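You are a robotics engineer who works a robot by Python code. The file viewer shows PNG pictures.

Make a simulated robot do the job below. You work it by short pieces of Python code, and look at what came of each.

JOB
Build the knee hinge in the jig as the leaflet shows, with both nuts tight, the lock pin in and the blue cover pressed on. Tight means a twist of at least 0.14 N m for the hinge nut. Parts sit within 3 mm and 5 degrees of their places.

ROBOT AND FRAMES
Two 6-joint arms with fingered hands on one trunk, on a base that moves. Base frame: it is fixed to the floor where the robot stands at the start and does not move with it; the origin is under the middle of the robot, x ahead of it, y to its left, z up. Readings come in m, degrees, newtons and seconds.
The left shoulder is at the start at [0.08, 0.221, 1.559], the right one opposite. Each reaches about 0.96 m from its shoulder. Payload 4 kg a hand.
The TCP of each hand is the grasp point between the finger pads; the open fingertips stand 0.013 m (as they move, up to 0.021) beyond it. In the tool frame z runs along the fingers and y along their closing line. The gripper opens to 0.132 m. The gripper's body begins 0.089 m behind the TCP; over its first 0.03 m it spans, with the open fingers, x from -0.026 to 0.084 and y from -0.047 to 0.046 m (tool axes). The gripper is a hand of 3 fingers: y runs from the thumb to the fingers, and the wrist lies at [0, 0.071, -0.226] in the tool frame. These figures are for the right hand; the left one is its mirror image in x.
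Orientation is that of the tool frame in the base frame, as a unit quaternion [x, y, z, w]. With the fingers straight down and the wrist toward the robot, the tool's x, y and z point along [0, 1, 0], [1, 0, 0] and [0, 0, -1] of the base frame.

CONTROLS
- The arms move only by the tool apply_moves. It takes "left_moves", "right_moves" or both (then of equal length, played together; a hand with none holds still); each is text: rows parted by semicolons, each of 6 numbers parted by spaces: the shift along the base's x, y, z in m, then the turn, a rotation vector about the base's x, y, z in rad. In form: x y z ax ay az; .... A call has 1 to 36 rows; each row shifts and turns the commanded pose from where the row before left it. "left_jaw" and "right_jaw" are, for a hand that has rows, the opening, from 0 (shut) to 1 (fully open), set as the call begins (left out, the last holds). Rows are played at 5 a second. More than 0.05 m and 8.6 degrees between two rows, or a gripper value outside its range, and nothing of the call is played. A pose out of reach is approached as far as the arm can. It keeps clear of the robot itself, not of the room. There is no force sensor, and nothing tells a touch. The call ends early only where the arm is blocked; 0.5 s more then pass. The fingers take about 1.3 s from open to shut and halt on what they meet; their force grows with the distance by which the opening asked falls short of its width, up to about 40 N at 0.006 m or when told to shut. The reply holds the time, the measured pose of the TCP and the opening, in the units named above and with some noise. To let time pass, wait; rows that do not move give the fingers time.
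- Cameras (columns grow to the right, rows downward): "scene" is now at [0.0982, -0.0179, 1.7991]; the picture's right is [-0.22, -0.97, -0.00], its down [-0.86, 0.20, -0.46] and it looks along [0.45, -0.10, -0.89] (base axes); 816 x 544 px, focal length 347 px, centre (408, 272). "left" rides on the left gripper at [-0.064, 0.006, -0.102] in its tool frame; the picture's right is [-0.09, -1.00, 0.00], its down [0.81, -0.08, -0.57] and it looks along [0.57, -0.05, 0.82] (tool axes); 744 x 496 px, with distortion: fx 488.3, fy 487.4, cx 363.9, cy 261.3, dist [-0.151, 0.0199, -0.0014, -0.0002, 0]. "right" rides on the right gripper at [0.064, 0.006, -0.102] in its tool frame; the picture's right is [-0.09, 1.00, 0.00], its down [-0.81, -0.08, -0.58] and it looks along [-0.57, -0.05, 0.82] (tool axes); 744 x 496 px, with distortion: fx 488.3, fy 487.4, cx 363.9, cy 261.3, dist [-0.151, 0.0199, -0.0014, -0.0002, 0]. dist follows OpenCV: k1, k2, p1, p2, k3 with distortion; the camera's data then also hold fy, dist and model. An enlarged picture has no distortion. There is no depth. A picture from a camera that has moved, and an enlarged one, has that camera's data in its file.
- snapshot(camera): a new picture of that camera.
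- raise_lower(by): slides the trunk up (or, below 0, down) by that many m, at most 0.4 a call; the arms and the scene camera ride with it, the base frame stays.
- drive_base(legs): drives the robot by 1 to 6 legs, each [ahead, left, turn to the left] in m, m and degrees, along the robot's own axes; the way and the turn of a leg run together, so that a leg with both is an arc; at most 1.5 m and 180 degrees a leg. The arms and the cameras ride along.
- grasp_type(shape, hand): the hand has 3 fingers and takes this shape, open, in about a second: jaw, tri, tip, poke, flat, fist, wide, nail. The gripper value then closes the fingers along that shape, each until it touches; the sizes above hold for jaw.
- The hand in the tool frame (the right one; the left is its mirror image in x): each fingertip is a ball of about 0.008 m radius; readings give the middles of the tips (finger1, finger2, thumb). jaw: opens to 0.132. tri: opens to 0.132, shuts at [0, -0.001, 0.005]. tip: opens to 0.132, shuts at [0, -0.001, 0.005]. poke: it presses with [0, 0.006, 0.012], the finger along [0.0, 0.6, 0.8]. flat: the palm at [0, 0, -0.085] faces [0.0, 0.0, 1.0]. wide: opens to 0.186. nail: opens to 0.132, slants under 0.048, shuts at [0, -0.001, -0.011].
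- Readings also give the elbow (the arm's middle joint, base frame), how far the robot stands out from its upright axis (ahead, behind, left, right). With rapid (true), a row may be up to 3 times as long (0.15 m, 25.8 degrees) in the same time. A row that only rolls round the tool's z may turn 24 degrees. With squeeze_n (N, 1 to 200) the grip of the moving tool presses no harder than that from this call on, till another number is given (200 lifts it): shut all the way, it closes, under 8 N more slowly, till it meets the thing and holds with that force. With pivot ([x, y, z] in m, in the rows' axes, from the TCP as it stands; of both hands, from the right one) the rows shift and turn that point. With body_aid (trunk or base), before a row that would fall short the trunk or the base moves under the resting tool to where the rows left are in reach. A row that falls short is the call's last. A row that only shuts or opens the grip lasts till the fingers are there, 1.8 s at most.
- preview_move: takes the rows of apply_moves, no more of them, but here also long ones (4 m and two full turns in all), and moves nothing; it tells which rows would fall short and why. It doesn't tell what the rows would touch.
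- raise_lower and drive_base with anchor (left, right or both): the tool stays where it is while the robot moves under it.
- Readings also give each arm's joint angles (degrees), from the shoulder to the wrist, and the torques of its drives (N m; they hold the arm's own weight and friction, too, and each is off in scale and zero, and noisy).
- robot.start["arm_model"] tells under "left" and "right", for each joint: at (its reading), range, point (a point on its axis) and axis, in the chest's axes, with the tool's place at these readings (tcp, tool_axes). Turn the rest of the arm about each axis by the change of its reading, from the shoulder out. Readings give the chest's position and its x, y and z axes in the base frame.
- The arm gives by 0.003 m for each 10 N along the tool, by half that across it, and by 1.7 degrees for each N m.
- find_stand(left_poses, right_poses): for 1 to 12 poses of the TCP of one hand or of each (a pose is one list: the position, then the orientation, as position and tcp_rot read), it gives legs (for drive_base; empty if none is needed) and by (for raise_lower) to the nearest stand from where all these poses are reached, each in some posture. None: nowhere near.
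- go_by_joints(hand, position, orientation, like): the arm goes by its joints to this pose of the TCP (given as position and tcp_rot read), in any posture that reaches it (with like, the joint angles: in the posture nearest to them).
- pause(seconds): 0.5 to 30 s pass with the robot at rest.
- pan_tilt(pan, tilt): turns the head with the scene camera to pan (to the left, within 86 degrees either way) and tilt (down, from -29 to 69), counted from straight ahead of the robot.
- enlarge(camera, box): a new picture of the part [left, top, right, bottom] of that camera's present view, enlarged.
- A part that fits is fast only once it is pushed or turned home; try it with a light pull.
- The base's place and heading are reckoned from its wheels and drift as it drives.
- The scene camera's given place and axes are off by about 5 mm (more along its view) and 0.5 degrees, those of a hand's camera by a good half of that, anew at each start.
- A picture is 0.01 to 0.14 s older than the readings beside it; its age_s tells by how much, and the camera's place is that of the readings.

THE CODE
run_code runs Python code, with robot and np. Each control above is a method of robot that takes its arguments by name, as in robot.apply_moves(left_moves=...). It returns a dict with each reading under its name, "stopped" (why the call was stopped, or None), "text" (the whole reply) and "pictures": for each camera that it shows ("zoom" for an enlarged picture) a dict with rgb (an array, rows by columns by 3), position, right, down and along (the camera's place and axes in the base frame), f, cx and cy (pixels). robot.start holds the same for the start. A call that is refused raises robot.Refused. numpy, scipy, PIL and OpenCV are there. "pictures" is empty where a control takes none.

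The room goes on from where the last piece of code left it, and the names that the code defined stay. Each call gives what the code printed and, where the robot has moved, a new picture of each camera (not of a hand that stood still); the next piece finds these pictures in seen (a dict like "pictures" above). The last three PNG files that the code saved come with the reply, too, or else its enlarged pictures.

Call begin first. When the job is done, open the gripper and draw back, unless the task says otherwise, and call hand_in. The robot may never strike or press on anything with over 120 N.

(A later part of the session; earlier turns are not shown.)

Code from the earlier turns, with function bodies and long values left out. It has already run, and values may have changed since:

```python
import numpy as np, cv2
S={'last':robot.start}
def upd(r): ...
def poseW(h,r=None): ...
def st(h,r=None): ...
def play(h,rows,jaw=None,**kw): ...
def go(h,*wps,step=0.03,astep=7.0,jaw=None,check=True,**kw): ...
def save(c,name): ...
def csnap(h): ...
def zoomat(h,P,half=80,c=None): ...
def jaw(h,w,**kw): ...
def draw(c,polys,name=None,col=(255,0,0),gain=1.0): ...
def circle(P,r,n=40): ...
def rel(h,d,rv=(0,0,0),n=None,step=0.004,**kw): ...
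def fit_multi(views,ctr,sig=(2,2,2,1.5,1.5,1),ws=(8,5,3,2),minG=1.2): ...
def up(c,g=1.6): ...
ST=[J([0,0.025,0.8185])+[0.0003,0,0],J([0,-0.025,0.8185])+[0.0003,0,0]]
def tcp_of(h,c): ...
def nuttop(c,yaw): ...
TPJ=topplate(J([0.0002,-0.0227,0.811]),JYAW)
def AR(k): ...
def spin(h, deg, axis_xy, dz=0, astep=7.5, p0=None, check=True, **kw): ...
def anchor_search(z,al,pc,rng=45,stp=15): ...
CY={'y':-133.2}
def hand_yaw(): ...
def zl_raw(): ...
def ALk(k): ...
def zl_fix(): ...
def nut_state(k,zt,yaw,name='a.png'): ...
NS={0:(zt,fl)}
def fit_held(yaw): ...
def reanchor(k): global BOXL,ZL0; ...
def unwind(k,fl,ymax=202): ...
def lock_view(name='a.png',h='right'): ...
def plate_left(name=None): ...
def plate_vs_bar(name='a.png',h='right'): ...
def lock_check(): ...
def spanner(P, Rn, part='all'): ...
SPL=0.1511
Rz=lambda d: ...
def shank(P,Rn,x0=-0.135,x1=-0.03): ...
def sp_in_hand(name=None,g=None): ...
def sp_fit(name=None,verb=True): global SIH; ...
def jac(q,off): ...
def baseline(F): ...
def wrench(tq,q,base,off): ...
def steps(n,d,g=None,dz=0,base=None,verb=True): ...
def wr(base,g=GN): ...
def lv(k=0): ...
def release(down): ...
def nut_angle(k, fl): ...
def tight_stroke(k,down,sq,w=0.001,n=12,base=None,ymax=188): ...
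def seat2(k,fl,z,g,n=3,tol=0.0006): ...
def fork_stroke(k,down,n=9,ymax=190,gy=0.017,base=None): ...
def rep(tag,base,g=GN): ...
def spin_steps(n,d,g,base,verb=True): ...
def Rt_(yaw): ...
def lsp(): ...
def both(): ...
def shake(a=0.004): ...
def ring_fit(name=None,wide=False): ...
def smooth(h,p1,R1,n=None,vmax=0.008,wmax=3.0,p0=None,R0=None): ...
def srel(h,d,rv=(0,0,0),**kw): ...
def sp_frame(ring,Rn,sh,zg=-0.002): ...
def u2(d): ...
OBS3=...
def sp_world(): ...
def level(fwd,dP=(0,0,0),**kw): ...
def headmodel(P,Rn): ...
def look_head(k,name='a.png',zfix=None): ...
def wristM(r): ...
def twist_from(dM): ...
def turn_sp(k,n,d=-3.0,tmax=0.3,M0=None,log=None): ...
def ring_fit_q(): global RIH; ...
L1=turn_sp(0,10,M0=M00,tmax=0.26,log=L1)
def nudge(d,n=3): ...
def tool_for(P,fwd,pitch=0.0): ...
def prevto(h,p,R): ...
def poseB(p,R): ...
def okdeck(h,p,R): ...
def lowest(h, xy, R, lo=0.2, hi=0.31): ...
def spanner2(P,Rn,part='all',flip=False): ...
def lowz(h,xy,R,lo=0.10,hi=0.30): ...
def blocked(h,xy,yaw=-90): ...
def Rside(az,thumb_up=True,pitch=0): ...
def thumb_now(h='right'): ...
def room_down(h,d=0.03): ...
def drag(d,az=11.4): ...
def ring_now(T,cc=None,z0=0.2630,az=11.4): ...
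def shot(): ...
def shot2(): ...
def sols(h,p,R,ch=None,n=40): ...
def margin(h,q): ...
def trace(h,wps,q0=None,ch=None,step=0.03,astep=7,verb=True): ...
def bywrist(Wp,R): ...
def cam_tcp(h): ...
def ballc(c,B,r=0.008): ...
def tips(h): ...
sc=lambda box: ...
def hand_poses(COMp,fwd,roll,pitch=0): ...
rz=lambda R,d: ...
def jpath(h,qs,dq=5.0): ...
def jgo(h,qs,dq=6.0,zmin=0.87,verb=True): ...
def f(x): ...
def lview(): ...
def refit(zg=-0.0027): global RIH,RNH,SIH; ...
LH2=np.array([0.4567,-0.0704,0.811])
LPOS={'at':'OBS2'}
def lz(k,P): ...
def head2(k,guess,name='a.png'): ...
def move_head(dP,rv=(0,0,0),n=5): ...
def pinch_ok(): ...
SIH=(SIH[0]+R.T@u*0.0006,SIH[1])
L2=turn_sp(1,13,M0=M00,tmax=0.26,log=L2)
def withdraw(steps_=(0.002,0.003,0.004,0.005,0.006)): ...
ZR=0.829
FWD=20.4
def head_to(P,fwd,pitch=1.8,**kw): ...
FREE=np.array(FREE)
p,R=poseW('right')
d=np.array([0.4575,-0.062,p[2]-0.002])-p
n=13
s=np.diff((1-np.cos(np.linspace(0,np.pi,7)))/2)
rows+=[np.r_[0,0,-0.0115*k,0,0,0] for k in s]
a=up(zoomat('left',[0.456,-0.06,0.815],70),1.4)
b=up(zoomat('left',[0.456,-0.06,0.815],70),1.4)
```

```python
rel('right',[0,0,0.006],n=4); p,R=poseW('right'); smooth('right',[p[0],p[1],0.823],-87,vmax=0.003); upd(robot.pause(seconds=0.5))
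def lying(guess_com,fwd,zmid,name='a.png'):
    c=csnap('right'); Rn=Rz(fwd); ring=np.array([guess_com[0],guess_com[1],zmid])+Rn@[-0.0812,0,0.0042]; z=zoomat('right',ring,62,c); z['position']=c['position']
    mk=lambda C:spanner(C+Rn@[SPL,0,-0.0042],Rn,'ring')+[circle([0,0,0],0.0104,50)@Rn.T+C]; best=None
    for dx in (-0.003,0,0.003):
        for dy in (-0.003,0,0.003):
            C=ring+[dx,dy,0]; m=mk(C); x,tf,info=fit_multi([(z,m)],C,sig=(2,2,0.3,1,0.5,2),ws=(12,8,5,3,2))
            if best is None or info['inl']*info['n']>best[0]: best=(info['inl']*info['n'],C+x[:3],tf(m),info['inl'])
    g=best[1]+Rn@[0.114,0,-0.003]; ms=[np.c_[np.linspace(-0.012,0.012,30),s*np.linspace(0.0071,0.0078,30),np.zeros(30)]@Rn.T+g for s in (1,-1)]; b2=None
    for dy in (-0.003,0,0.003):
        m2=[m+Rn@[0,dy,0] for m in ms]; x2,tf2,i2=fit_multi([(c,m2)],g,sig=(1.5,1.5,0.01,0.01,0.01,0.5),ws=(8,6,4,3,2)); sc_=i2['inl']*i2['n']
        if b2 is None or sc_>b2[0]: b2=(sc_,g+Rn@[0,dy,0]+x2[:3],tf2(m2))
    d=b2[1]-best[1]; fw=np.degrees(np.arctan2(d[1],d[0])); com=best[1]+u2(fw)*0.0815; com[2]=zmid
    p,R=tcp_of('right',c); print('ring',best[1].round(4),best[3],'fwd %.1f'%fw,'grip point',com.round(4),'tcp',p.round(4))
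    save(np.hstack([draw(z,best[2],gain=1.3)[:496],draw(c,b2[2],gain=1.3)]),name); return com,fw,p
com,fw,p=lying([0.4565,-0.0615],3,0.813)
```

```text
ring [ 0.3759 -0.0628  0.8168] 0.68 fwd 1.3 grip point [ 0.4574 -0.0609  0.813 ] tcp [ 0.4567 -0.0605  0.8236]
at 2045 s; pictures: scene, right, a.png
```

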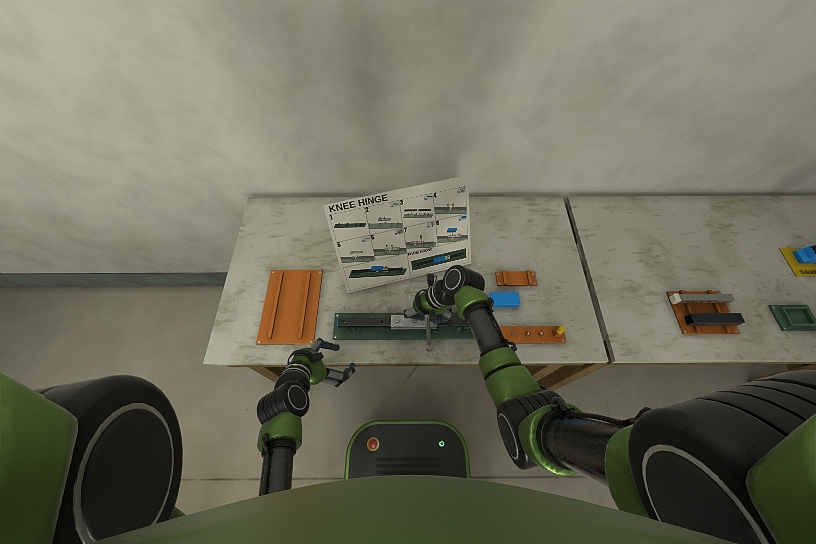

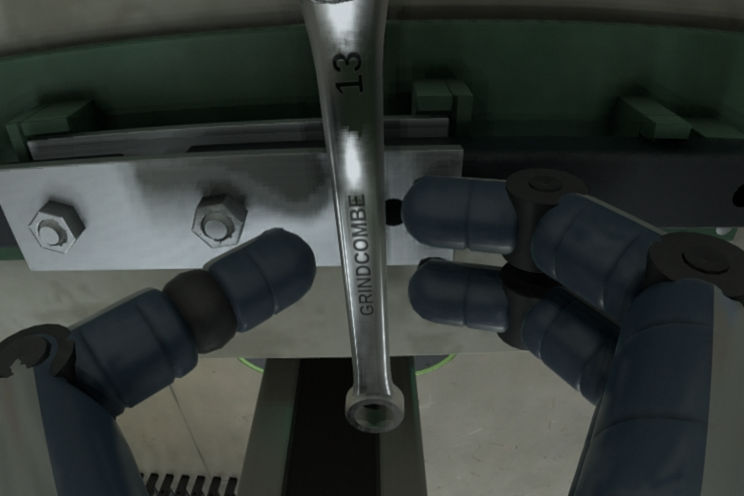

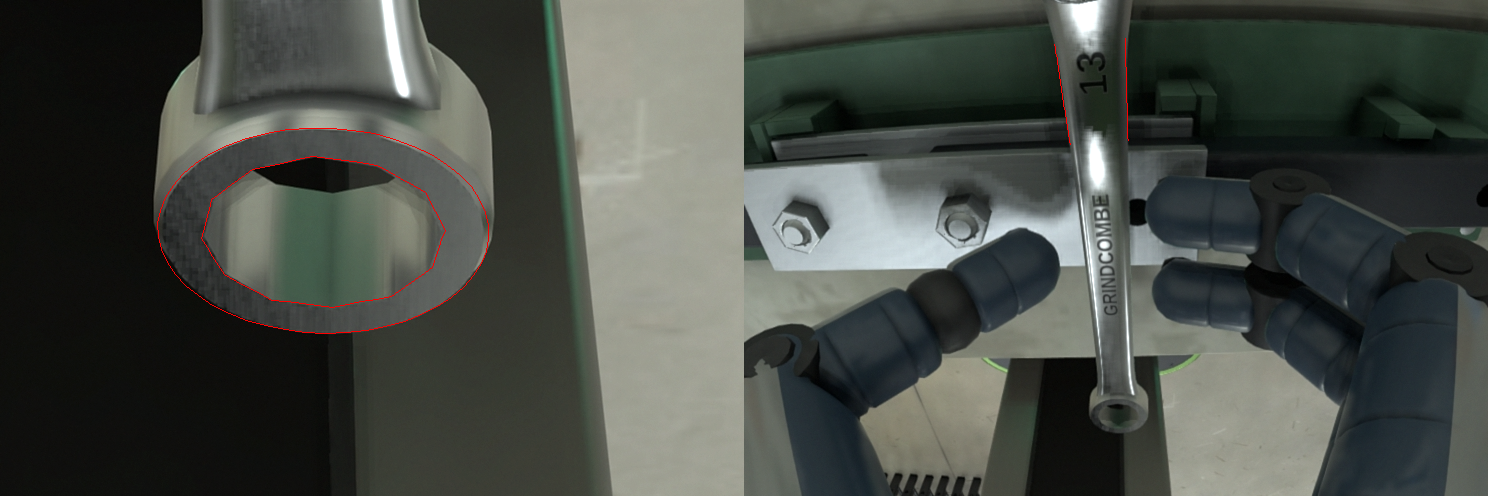

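```python
def flats_seen(h,k,guess,name=None):
    Pn=np.array([ST[k][0],ST[k][1],0.8172]); z=zoomat(h,Pn,62); best=None
    for dy in (-15,0,15):
        am=nuttop(Pn,guess+dy)[:1]+[circle(ST[k],0.003,30)]; x,tf,i1=fit_multi([(z,am)],Pn,sig=(1.5,1.5,0.05,0.01,0.01,8),ws=(14,10,6,4,3,2),minG=0.8); s=i1['inl']*i1['n']
        if best is None or s>best[0]: best=(s,guess+dy+np.degrees(x[5]),tf(am),x[:2]*1000)
    if name: draw(z,best[2],name,gain=1.6)
    print('nut',k,'flats %.1f'%(best[1]%60),'score',round(best[0]),best[3].round(1)); return best[1]%60
NS[1]=(0.8172,flats_seen('right',1,5.4,'b.png')); flats_seen('right',0,39.4)
jaw('right',0.016,squeeze_n=5)
rel('right',[com[0]-p[0],com[1]-p[1],0],[0,0,fw-3],n=3); p,R=cam_tcp('right'); rel('right',[0,0,0.8125-p[2]],step=0.002)
ims=[]
for i in range(4):
    upd(robot.pause(seconds=0.5)); p,R=cam_tcp('right'); print(p.round(4),wristM(S['last']).round(2),S['last']['right_joint torques'][1:4]); tips('right'); ims.append(up(zoomat('left',[0.456,-0.058,0.815],62),1.4))
    if i<3: rel('right',[0,0,-0.0007],n=3)
save(np.vstack([np.hstack(ims[:2]),np.hstack(ims[2:])]),'a.png')
```

```text
nut 1 flats 6.6 score 45 [1.1 0.4]
nut 0 flats 38.8 score 42 [1.2 0. ]
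[ 0.4583 -0.0607  0.8119] [ 0.5  -0.21 -0.1 ] [9.8, -0.73, 7.97]
right 0.016 [[0.0117, 0.0168, -0.0113], [-0.012, 0.0158, -0.0112], [0.0006, -0.0171, -0.0123]]
[ 0.4585 -0.0607  0.8119] [ 0.55 -0.21 -0.09] [9.7, -0.39, 7.72]
right 0.016 [[0.0117, 0.0168, -0.0113], [-0.012, 0.0158, -0.0112], [0.0006, -0.0171, -0.0123]]
[ 0.4575 -0.0602  0.8108] [ 0.56 -0.22 -0.12] [9.72, -0.62, 7.92]
right 0.016 [[0.0117, 0.0168, -0.0113], [-0.012, 0.0158, -0.0112], [0.0006, -0.0171, -0.0123]]
[ 0.4574 -0.0598  0.8093] [ 0.53 -0.24 -0.11] [9.4, -0.51, 7.91]
right 0.016 [[0.0117, 0.0168, -0.0113], [-0.012, 0.0158, -0.0112], [0.0006, -0.0171, -0.0123]]
at 2053 s; pictures: scene, right, b.png, a.png
```

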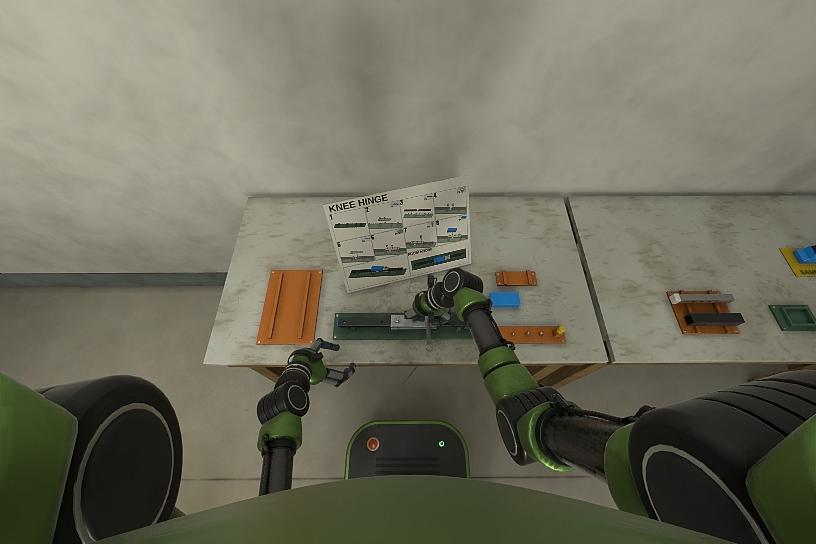

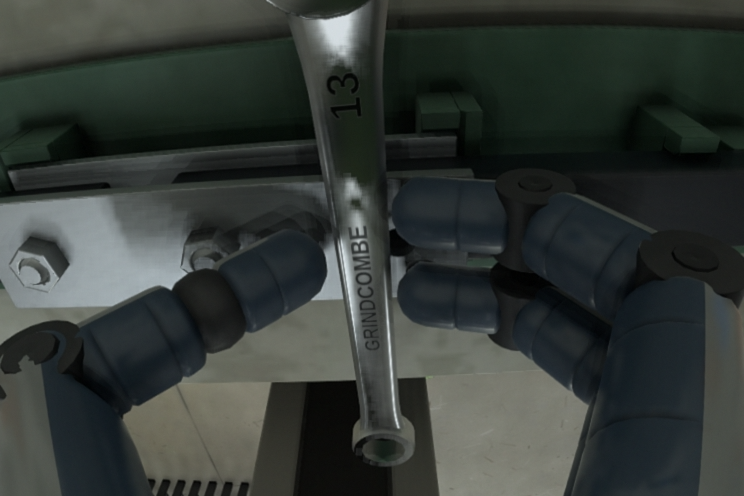

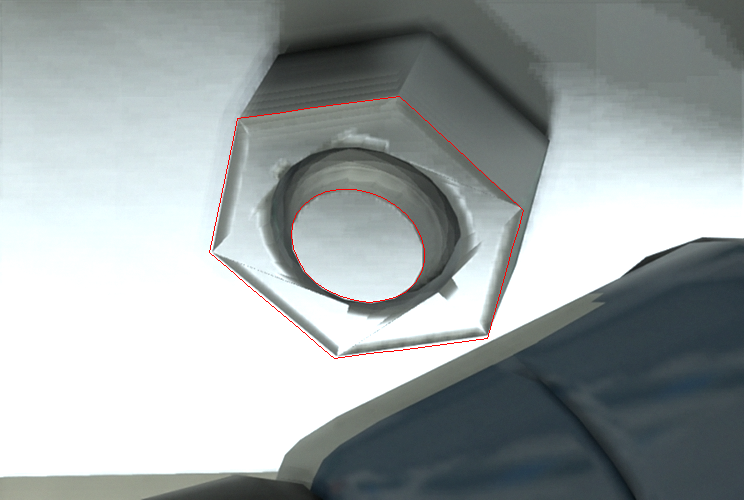

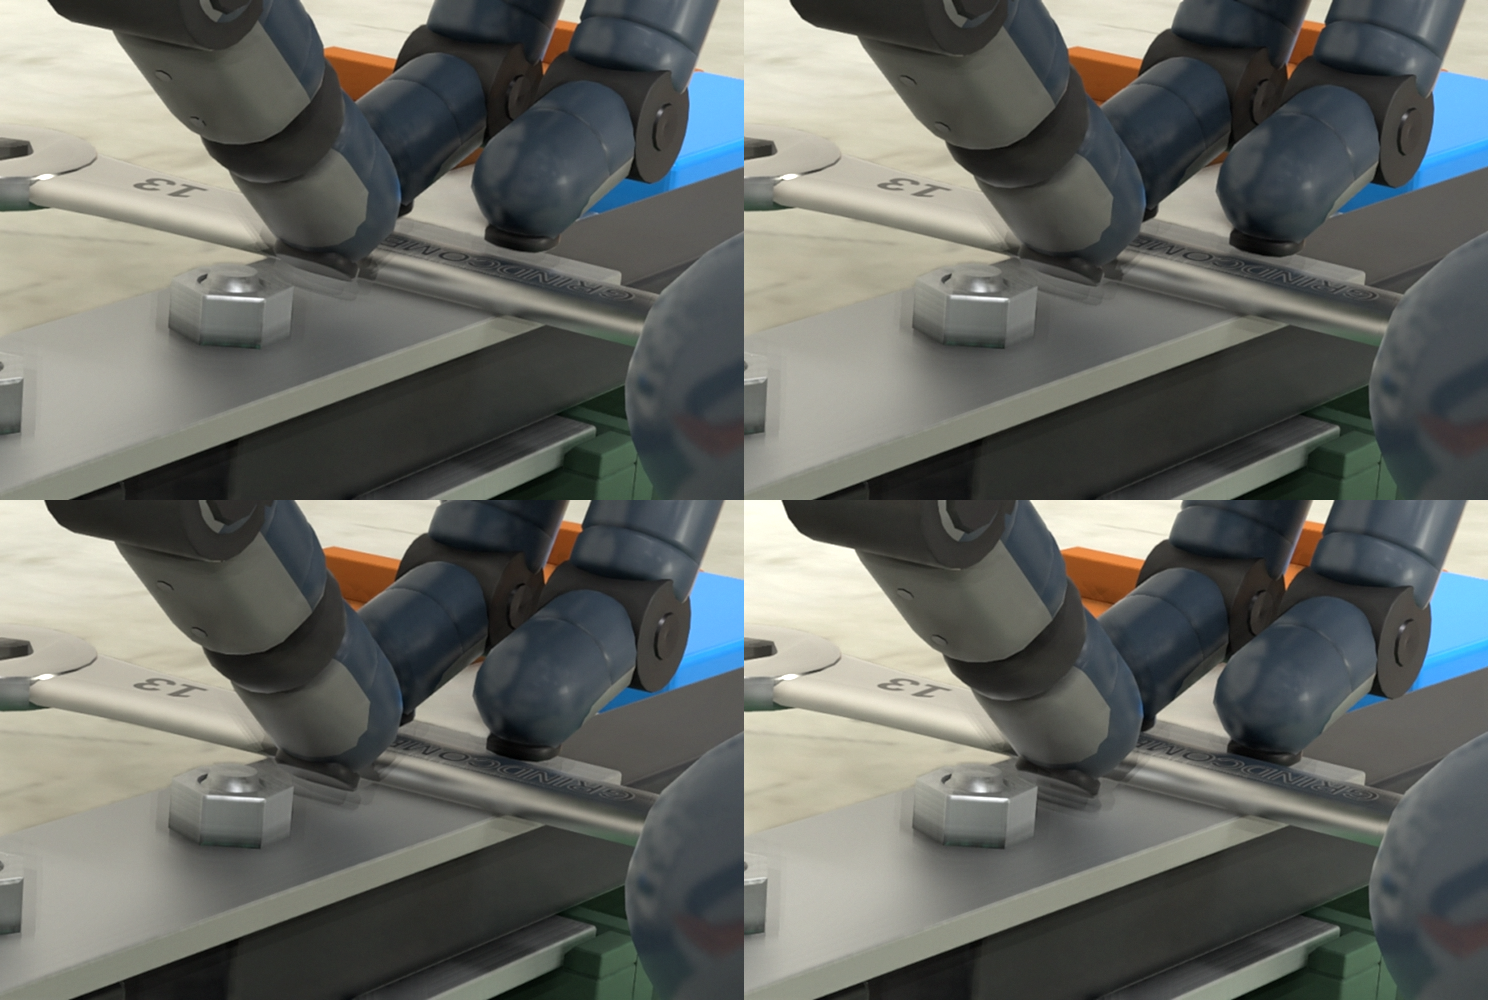

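```python
ims=[]; t0=np.array(S['last']['right_joint torques'])
for i in range(3):
    rel('right',[0,0,-0.0006],n=3); upd(robot.pause(seconds=0.5)); p,R=cam_tcp('right'); tq=np.array(S['last']['right_joint torques']); print(p.round(4),wristM(S['last']).round(2),tq[1:4]); tips('right'); ims.append(up(zoomat('left',[0.456,-0.058,0.815],62),1.4))
    if tq[1]<8.9: break
save(np.hstack(ims[-2:]),'a.png')
```

```text
[ 0.4574 -0.0598  0.8093] [ 0.52 -0.19 -0.04] [ 9.81 -0.55  7.86]
right 0.016 [[0.0117, 0.0168, -0.0113], [-0.012, 0.0158, -0.0112], [0.0006, -0.0171, -0.0123]]
[ 0.4574 -0.0617  0.8087] [ 0.57 -0.26 -0.13] [ 8.92 -0.57  7.58]
right 0.0161 [[0.0117, 0.0168, -0.0113], [-0.012, 0.0158, -0.0112], [0.0006, -0.0171, -0.0123]]
[ 0.4573 -0.062   0.8089] [ 0.17 -0.22 -0.12] [ 7.16 -0.49  6.54]
right 0.0159 [[0.0117, 0.0168, -0.0113], [-0.012, 0.0158, -0.0112], [0.0006, -0.0171, -0.0123]]
at 2057 s; pictures: scene, a.png
```

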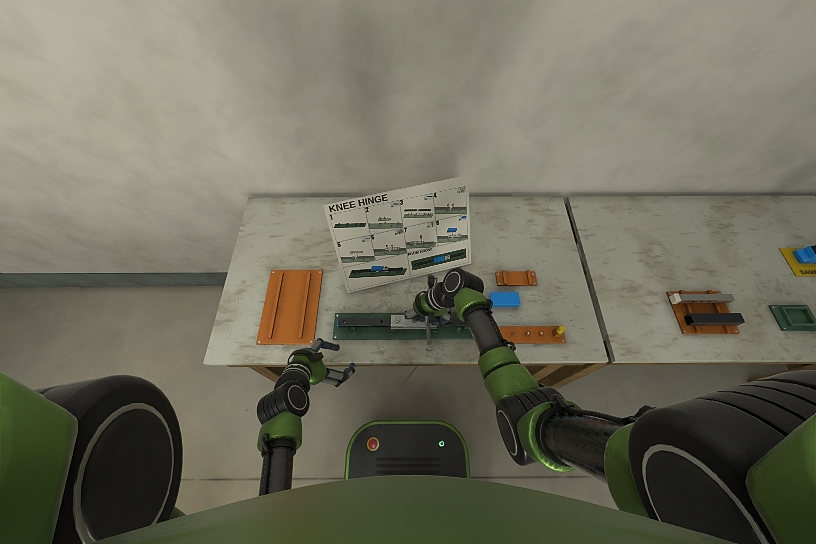

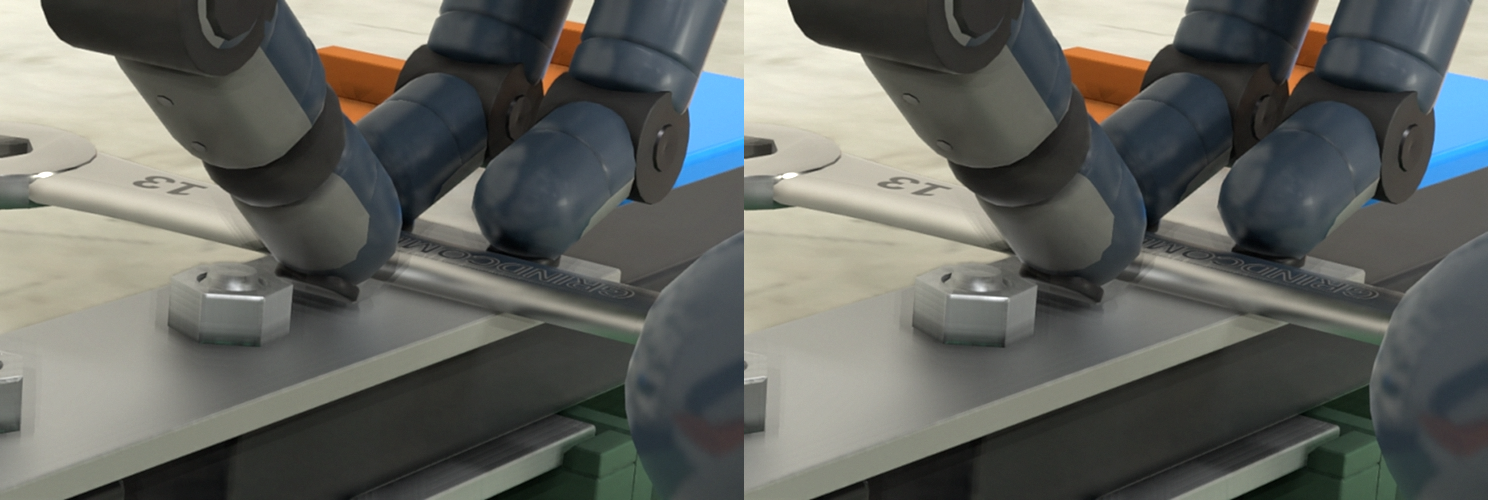

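```python
rel('right',[0,0,0.0003],n=3); print(S['last']['right_joint torques'][1:4])
jaw('right',0.0,squeeze_n=5); upd(robot.pause(seconds=0.5)); tips('right'); print(S['last']['right_joint torques'][1:4])
jaw('right',0.0,squeeze_n=10); upd(robot.pause(seconds=0.5)); tips('right')
RIH=np.array([-0.082,-0.0005,-0.0075]); RNH=np.diag([1,-1,-1.]); ring_fit(wide=True)
rel('right',[0,0,0.003],n=4); tips('right'); o=ring_fit('b.png',wide=True); RIH=o[0]
save(up(zoomat('left',[0.456,-0.058,0.817],62),1.4),'a.png')
```

```text
[8.18, -0.46, 6.43]
right 0.0067 [[0.0117, 0.0115, -0.01], [-0.0117, 0.0116, -0.0111], [-0.0008, -0.0104, -0.0127]]
[9.95, -0.63, 7.21]
right 0.0061 [[0.0117, 0.0115, -0.01], [-0.0117, 0.0116, -0.0111], [-0.0008, -0.0104, -0.0127]]
  ring [-84.17  -0.55  -6.84] n [-0.1 -2.5] 0.94 shank y -1.11 w 0.0061 [[0.0117, 0.0115, -0.01], [-0.0117, 0.0116, -0.0111], [-0.0008, -0.0104, -0.0127]]
right 0.0057 [[0.0117, 0.0115, -0.01], [-0.0115, 0.0098, -0.0105], [-0.0008, -0.0104, -0.0127]]
  ring [-83.84  -0.63  -6.09] n [-0.7 -3.8] 0.93 shank y -1.19 w 0.0057 [[0.0117, 0.0115, -0.01], [-0.0115, 0.0098, -0.0105], [-0.0008, -0.0104, -0.0127]]
at 2062 s; pictures: scene, right, b.png, a.png
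```

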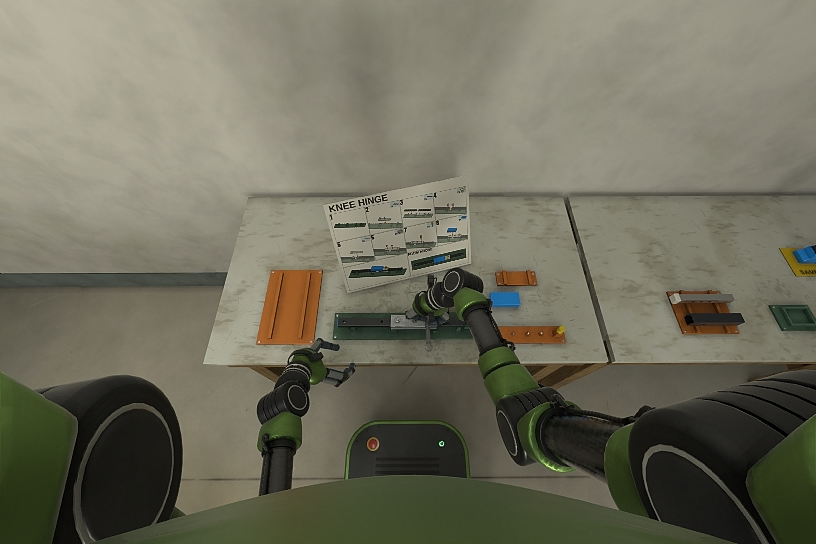

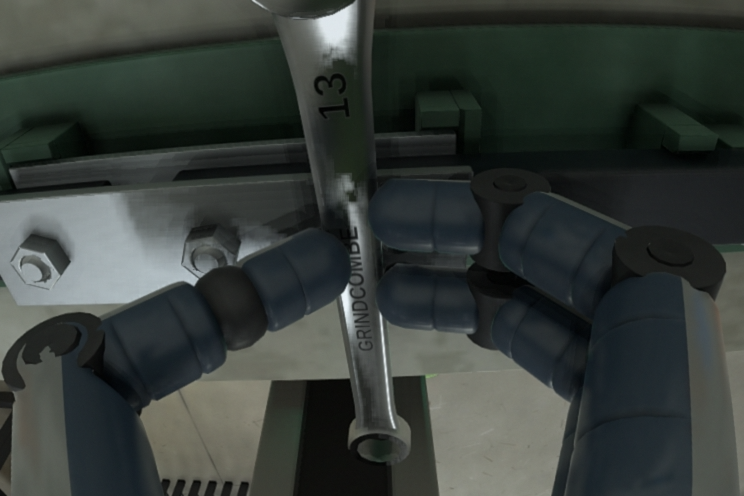

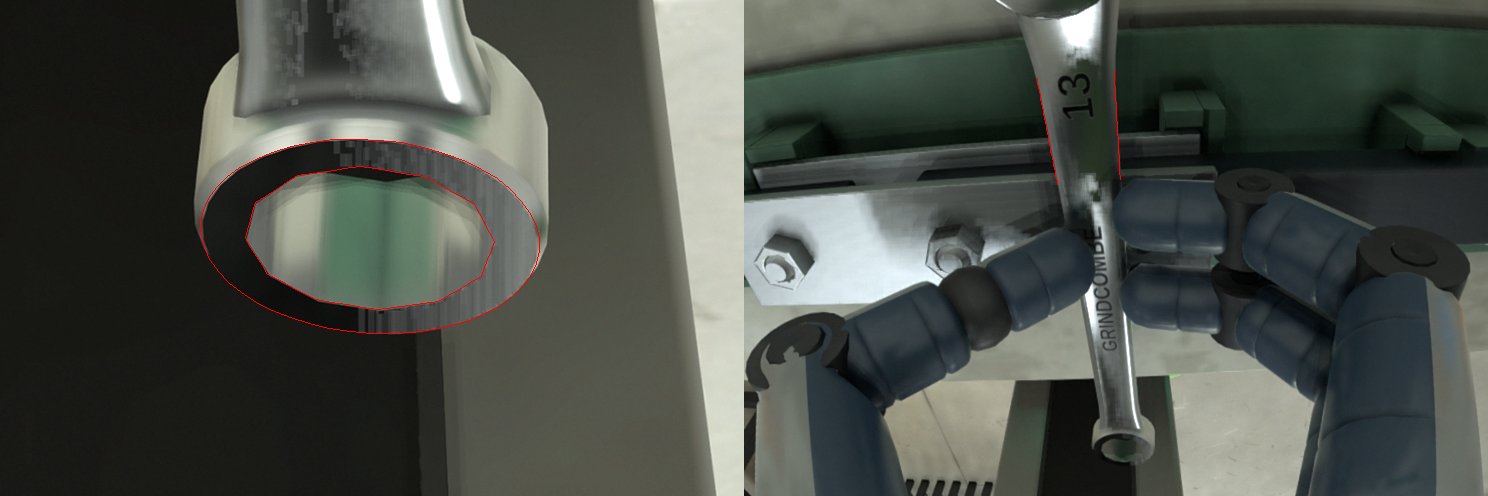

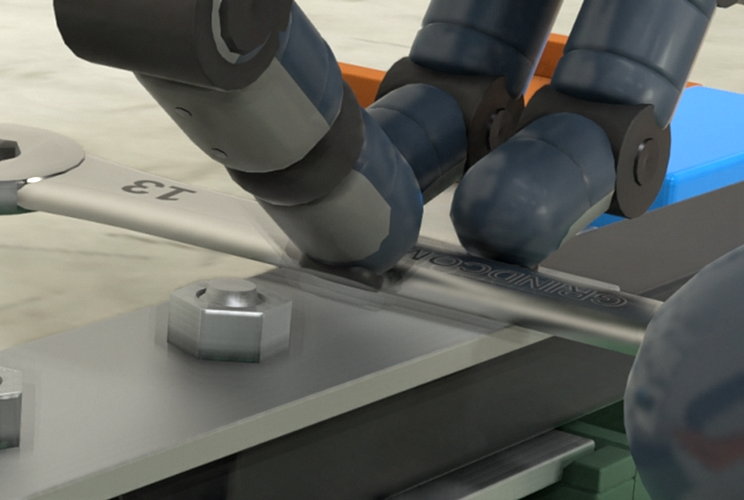

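```python
def mkframe(x,roll):
    x=np.array(x,float); x/=np.linalg.norm(x); z=np.array([0,-np.sin(np.radians(roll)),-1.]); z=z-x*(z@x); z/=np.linalg.norm(z); return np.c_[x,np.cross(z,x),z]
print(np.degrees(o[1][:2,2]),o[1][:,2])
SIH=(np.array([0.0683,-0.0049,-0.0055]),mkframe([1,-0.005,-0.024],3.8)); print(SIH[1].round(3))
SIH=(SIH[0],mkframe([1,-0.005,-0.024],-np.degrees(o[1][1,2]))); print(SIH[1].round(3)); RNH=SIH[1]
FWD=NS[1][1]+15; u=u2(FWD+15); P0=ST[1]-0.021*u
srel('right',[0,0,0.011],vmax=0.003)
head_to([P0[0],P0[1],0.828],FWD,1.5,vmax=0.007); ring_fit()
head_to([P0[0],P0[1],0.8175],FWD,1.5,vmax=0.003); ring_fit(); CY['y']=FWD-90
P=sp_world()[0]; print(P); Hc,u,v=head2(1,P)
```

```text
[-0.6709 -3.7839] [-0.0117 -0.066  -0.9977]
[[ 1.    -0.003 -0.024]
 [-0.005 -0.998 -0.066]
 [-0.024  0.066 -0.998]]
[[ 1.    -0.003 -0.024]
 [-0.005 -0.998 -0.066]
 [-0.024  0.066 -0.998]]
  ring [-84.94  -0.66  -5.09] n [-0.5 -3.2] 0.97 shank y -1.14 w 0.0058 [[0.0117, 0.0115, -0.01], [-0.0121, 0.0114, -0.0111], [-0.0008, -0.0104, -0.0127]]
  ring [-84.97  -0.06  -3.93] n [-0.9  2. ] 1.0 shank y -0.79 w 0.0051 [[0.0124, 0.0112, -0.01], [-0.0118, 0.0104, -0.01], [-0.0008, -0.0104, -0.0127]]
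[ 0.4382 -0.0332  0.8162]
head [ 0.4369 -0.0314  0.8191] along -20.32 across 5.27 rot [-0.  -0.8  0.1] score 94 model-true [ 1.9 -0.9 -2.8] jaw dir 36.9
at 2072 s; pictures: scene, right, left, a.png
```

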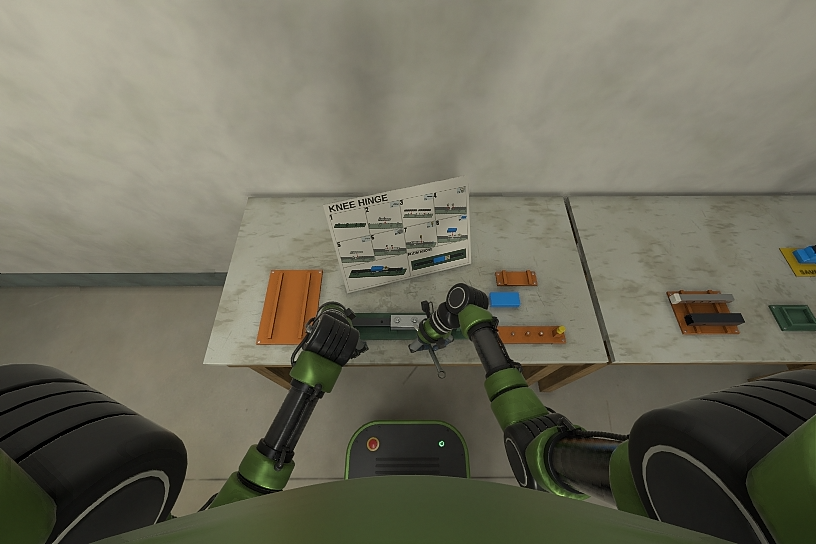

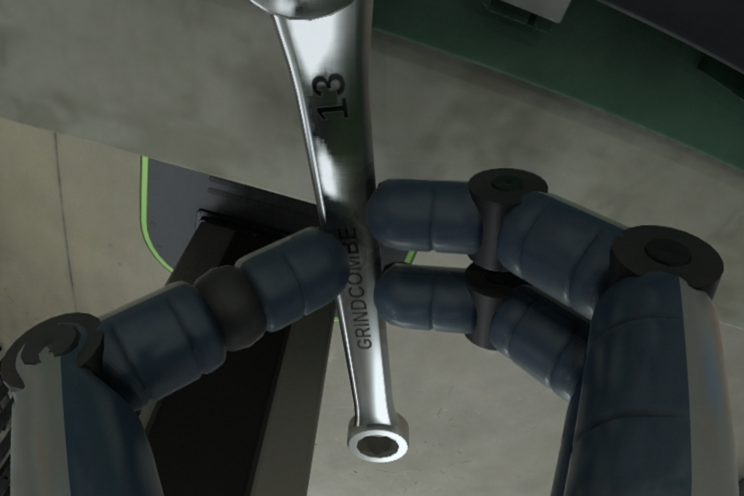

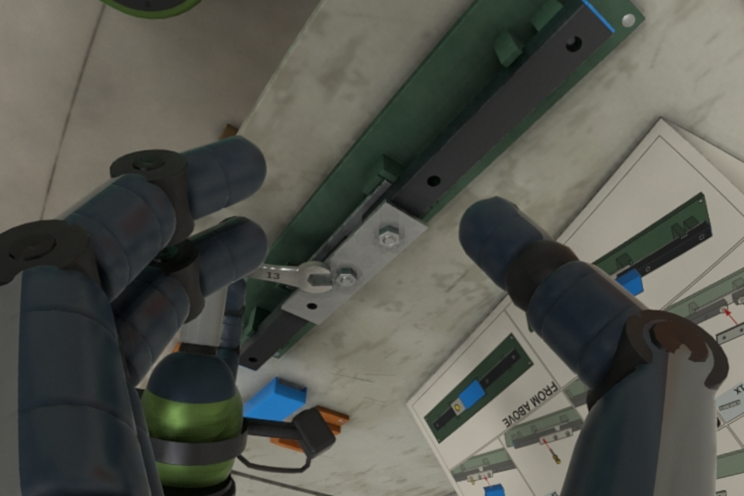

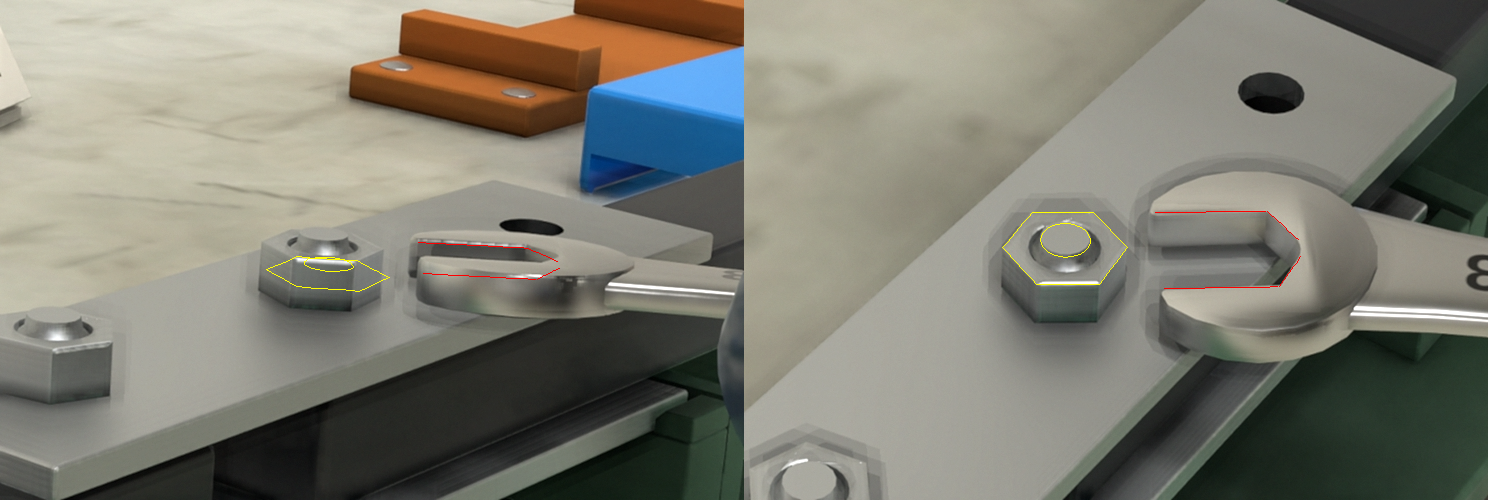

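```python
def lz(k,P):
    upd(robot.pause(seconds=0.5)); Pn=np.array([ST[k][0],ST[k][1],0.8173]); am=nuttop(Pn,NS[k][1])[:1]+[circle(ST[k],0.003,30)]
    oth=nuttop(np.array([ST[1-k][0],ST[1-k][1],0.8172]),NS[1-k][1])[:1]
    z=zoomat('left',ST[k]*0.75+P*0.25+[0,0.006,0],62); z,inf=anchor_search(z,am+oth+[circle(ST[1-k],0.003,30),TPJ[0],circle(LH2,0.00435,30)],Pn,rng=22); print('   anchor',inf); return z,am,inf
o=ring_fit(wide=True); RIH=o[0]; rl=-np.degrees(o[1][1,2])
P=np.array([0.4395,-0.0355,0.8148]); p,R=poseW('right')
old=SIH; SIH=(SIH[0]+[0,0,0.0008],mkframe([1,-0.004,-0.03],rl)); RNH=SIH[1]
level(FWD,dP=(0,0,0.0006),wmax=1.5) if False else head_to(p+R@SIH[0]+[0,0,0.0006],FWD,1.0,wmax=1.5)
ring_fit(); Hc,u,v=head2(1,P)
```

```text
ring [-84.91  -1.08  -3.95] n [-1.1 -3.1] 1.0 shank y -1.55 w 0.0056 [[0.0121, 0.0104, -0.0114], [-0.0127, 0.0102, -0.0103], [-0.0008, -0.0104, -0.0127]]
  ring [-85.27  -1.23  -3.08] n [-1.4 -3.5] 1.0 shank y -1.48 w 0.0059 [[0.0121, 0.0104, -0.0114], [-0.0127, 0.0102, -0.0103], [-0.0008, -0.0104, -0.0127]]
   anchor (np.int64(-19), np.int64(-1), 0.82)
   anchor (np.int64(-15), np.int64(-5), 0.74)
head [ 0.4398 -0.0377  0.8149] along -21.81 across -1.76 rot [0.1 0.9 0. ] score 101 model-true [-0.7  3.6  0.7] jaw dir 36.3
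at 2076 s; pictures: scene, left, a.png
```

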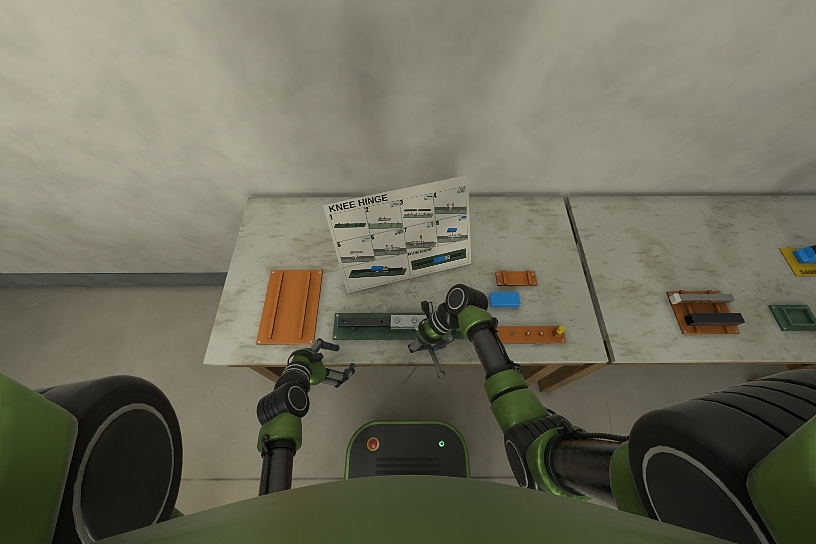

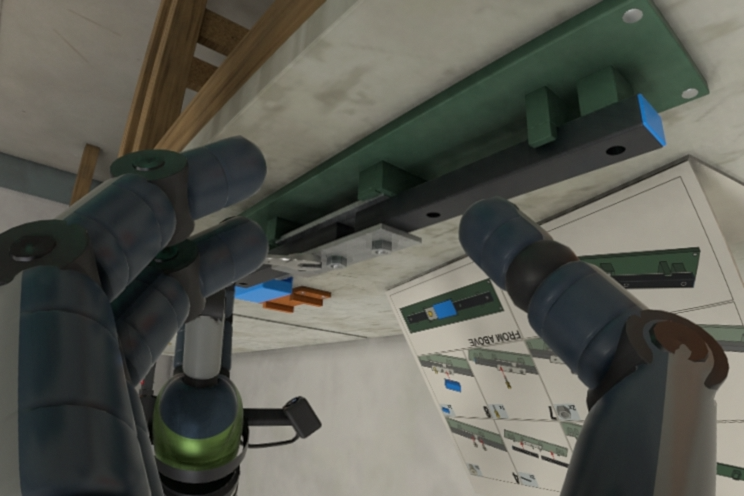

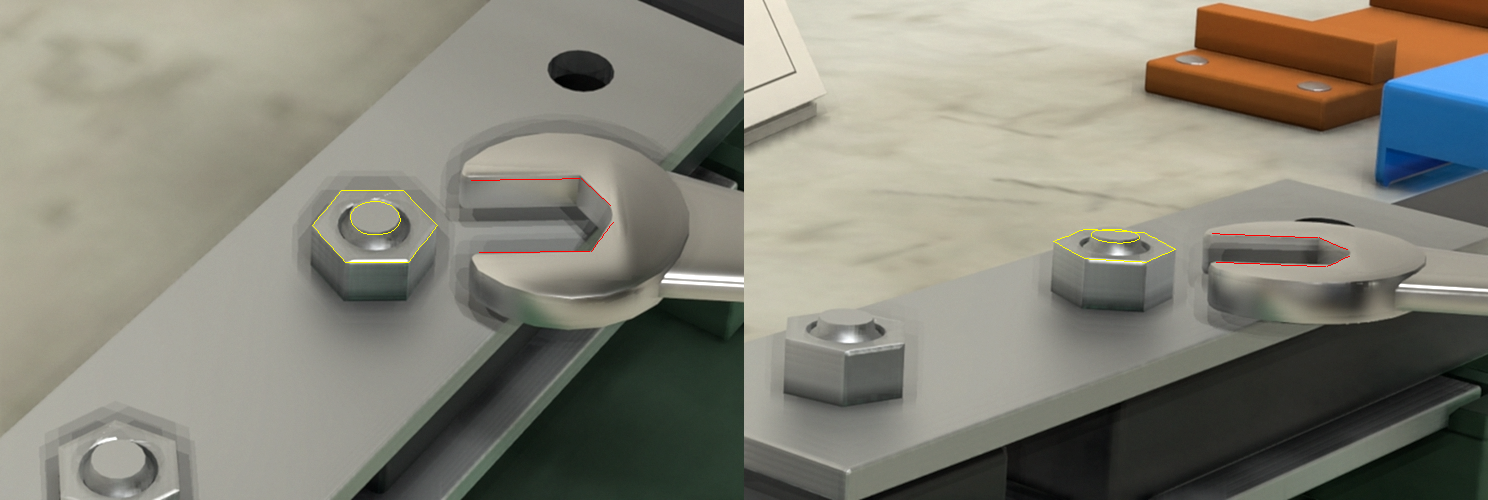

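```python
jaw('right',0.0,squeeze_n=14); ZH=0.8149
rel('right',u*0.004+v*0.0017,n=4); go('left',OBS3,step=0.03); LPOS['at']='OBS3'
p,R=cam_tcp('right'); SIH=(R.T@(ST[1]*[1,1,0]+[0,0,ZH]-u*0.0178-p),SIH[1]); print(SIH[0])
a0,_,_=ring_fit_q(); print((a0*1000).round(1)); al,ac,u,v,fl=look_head(1,zfix=ZH)
for stp in (0.004,0.004,0.005,0.005):
    if not pinch_ok(): break
    stp=min(stp,-al-0.0008)
    rel('right',u*stp-v*(ac+0.0002)*(0.7 if al<-0.013 else 0.3),n=4); a_,Rn_,_=ring_fit_q(); print((a_*1000).round(1),'roll %.1f'%np.degrees(Rn_[1,2]),S['last']['right_width']); al2,ac,u,v,fl=look_head(1,zfix=ZH)
    moved=al2-al; al=al2
    if moved<stp-0.0015 or abs(a_[0]-a0[0])>0.001 or not pinch_ok(): print('caught'); break
tips('right')
```

```text
[ 0.0673 -0.0015 -0.0037]
[-85.3  -1.   -3.7]
(np.int64(-9), np.int64(4), 0.84) flats 7.1 jaw - flats -0.9 head - nut: along -17.37 across 0.25 z 0.8149 roll [0.9 0.1] score 56
[-85.4  -1.4  -3.7] roll -0.6 0.0054
(np.int64(-8), np.int64(5), 0.86) flats 7.1 jaw - flats -1.0 head - nut: along -14.79 across -0.78 z 0.8149 roll [0.9 0.2] score 60
[-85.5  -2.6  -3.7] roll 0.2 0.0056
(np.int64(-5), np.int64(7), 0.86) flats 7.3 jaw - flats -1.2 head - nut: along -10.40 across -0.98 z 0.8149 roll [1.  0.3] score 59
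[-85.4  -3.7  -3.9] roll -2.9 0.006
(np.int64(-6), np.int64(7), 0.84) flats 6.1 jaw - flats -0.1 head - nut: along -4.85 across -0.31 z 0.8149 roll [0.8 0.4] score 59
[-85.4  -3.3  -3.6] roll -2.8 0.006
(np.int64(-6), np.int64(8), 0.82) flats 6.8 jaw - flats -0.7 head - nut: along -1.15 across -0.20 z 0.8149 roll [1.  0.2] score 59
right 0.006 [[0.0129, 0.0108, -0.0113], [-0.0127, 0.0102, -0.0103], [-0.0008, -0.0104, -0.0127]]
at 2086 s; pictures: scene, right, left, a.png
```

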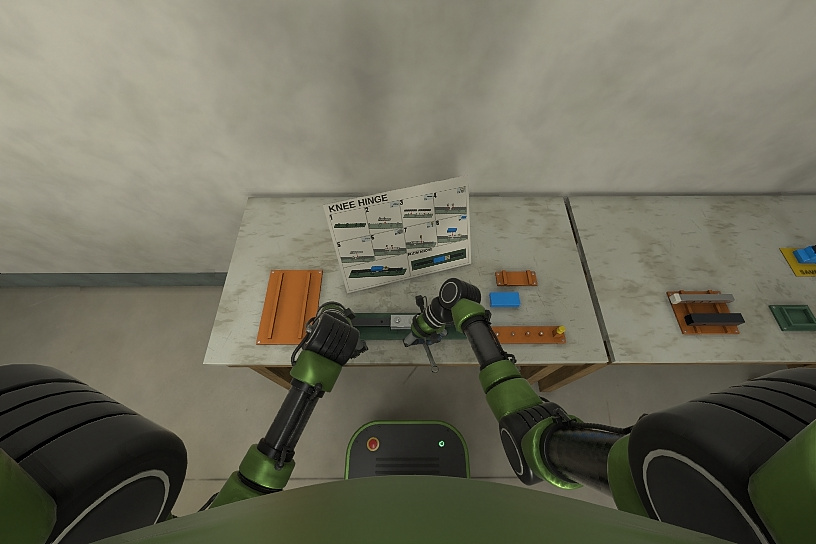

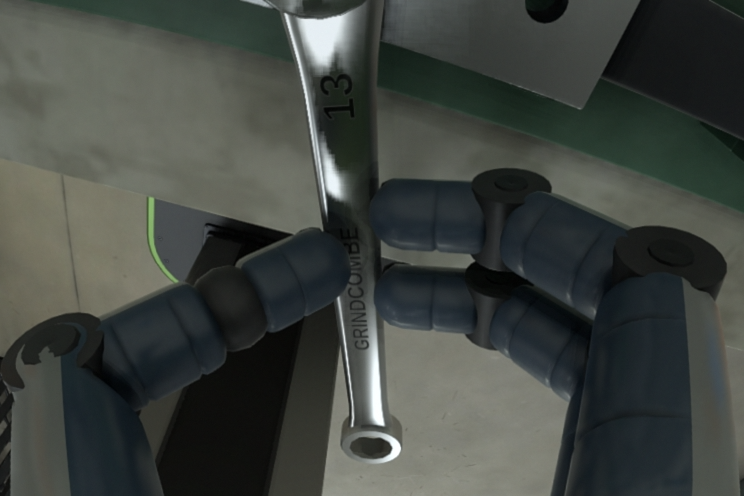

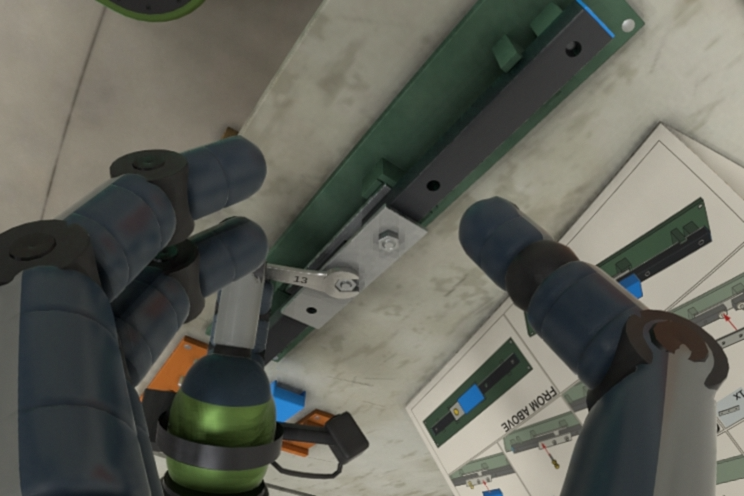

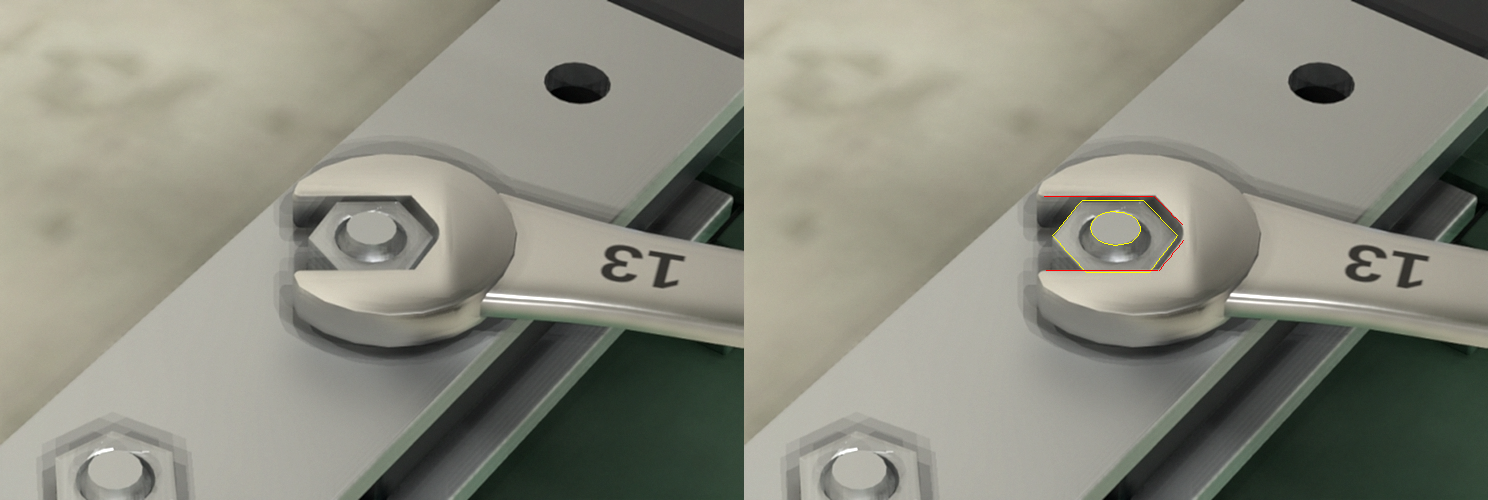

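```python
rel('right',-v*0.0008+u*0.0004,n=3); SIH=(np.array([0.0686,-0.0040,-0.0037]),SIH[1]); CY['y']=hand_yaw(); YS2=CY['y']
Mb=lambda y:np.array([0.72+(y+75)*0.0018,-0.24,-0.11])
print('first stroke, against the free zero:',[round(twist_from(l[1]-Mb(l[0]))[0],2) for l in L2[14:]])
print('nut 1:',[round(twist_from(l[1]-Mb(l[0]))[0],2) for l in L1])
L3=[]; a0,_,_=ring_fit_q(); print((a0*1000).round(1),wristM(S['last']).round(2))
def stroke2(n,tmax=0.27):
    for i in range(n):
        p,R=poseW('right'); spin('right',-3,(p+R@SIH[0])[:2],p0=p,astep=0.75+1e-6); CY['y']-=3
        if not S['ok']: break
        r=S['last']; M=wristM(r); a_,Rn_,sh=ring_fit_q(); tw=twist_from(M-Mb(CY['y'])); L3.append((CY['y'],M,tw,a_))
        print('yaw %.0f twist %.2f (by force %.2f) Fx %.1f'%(CY['y'],*tw),'ring',(a_*1000).round(1),'roll %.1f'%np.degrees(Rn_[1,2]),'w',r['right_width'],[t[1] for t in r['right_fingertips']])
        if not pinch_ok() or abs(a_[1]+0.0012)>0.005 or abs(a_[0]-a0[0])>0.0015 or abs(a_[2]-a0[2])>0.002 or abs(np.degrees(Rn_[1,2]))>12: print('stop: pinch'); break
        if len(L3)>=4 and np.mean([l[2][0] for l in L3[-4:]])>tmax: print('stop: tight'); break
stroke2(9); NS[1]=(0.8172,6.8+CY['y']-YS2+3); out=look_head(1,zfix=0.8149)
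```

```text
first stroke, against the free zero: [np.float64(0.05), np.float64(0.06), np.float64(0.04), np.float64(0.05), np.float64(0.04), np.float64(0.03), np.float64(0.15), np.float64(0.01), np.float64(0.12), np.float64(0.08), np.float64(0.13), np.float64(0.14), np.float64(0.1), np.float64(0.14), np.float64(0.11), np.float64(0.1), np.float64(0.16), np.float64(0.06), np.float64(0.11), np.float64(0.15), np.float64(0.13), np.float64(0.08), np.float64(0.19)]
nut 1: [np.float64(0.02), np.float64(0.25), np.float64(0.21), np.float64(0.22), np.float64(0.24), np.float64(0.22), np.float64(0.24), np.float64(0.21), np.float64(0.26), np.float64(0.29), np.float64(0.25), np.float64(0.23), np.float64(0.33), np.float64(0.35), np.float64(0.28)]
[-85.4  -3.5  -4. ] [ 1.18 -0.33 -0.31]
yaw -72 twist 0.27 (by force 0.23) Fx 2.5 ring [-85.5  -2.5  -3.8] roll -3.4 w 0.006 [0.0108, 0.0102, -0.0104]
yaw -75 twist 0.29 (by force 0.26) Fx 0.4 ring [-85.5  -2.4  -3.9] roll -3.3 w 0.006 [0.0108, 0.0102, -0.0104]
yaw -78 twist 0.23 (by force 0.25) Fx 1.1 ring [-85.6  -2.3  -3.3] roll -3.5 w 0.006 [0.0108, 0.0102, -0.0104]
yaw -81 twist 0.22 (by force 0.23) Fx 0.5 ring [-85.4  -1.3  -3.1] roll -3.4 w 0.0047 [0.0105, 0.0112, -0.0104]
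yaw -84 twist 0.26 (by force 0.26) Fx -0.1 ring [-85.5  -1.3  -2.9] roll -3.3 w 0.0049 [0.0104, 0.011, -0.0104]
yaw -87 twist 0.30 (by force 0.27) Fx 0.9 ring [-85.3  -1.2  -3.2] roll -3.3 w 0.0049 [0.011, 0.011, -0.0102]
yaw -90 twist 0.18 (by force 0.21) Fx -0.8 ring [-85.4  -1.1  -3.3] roll -3.3 w 0.0049 [0.011, 0.011, -0.0102]
yaw -93 twist 0.27 (by force 0.21) Fx 0.3 ring [-85.5  -1.1  -3. ] roll -3.4 w 0.0049 [0.011, 0.011, -0.0102]
yaw -96 twist 0.25 (by force 0.19) Fx -0.2 ring [-85.5  -0.7  -3. ] roll -3.4 w 0.0049 [0.0111, 0.0118, -0.0102]
(np.int64(-8), np.int64(9), 0.78) flats 43.3 jaw - flats -3.7 head - nut: along -0.93 across -0.07 z 0.8149 roll [ 1.1 -0.1] score 60
at 2098 s; pictures: scene, right, a.png
```

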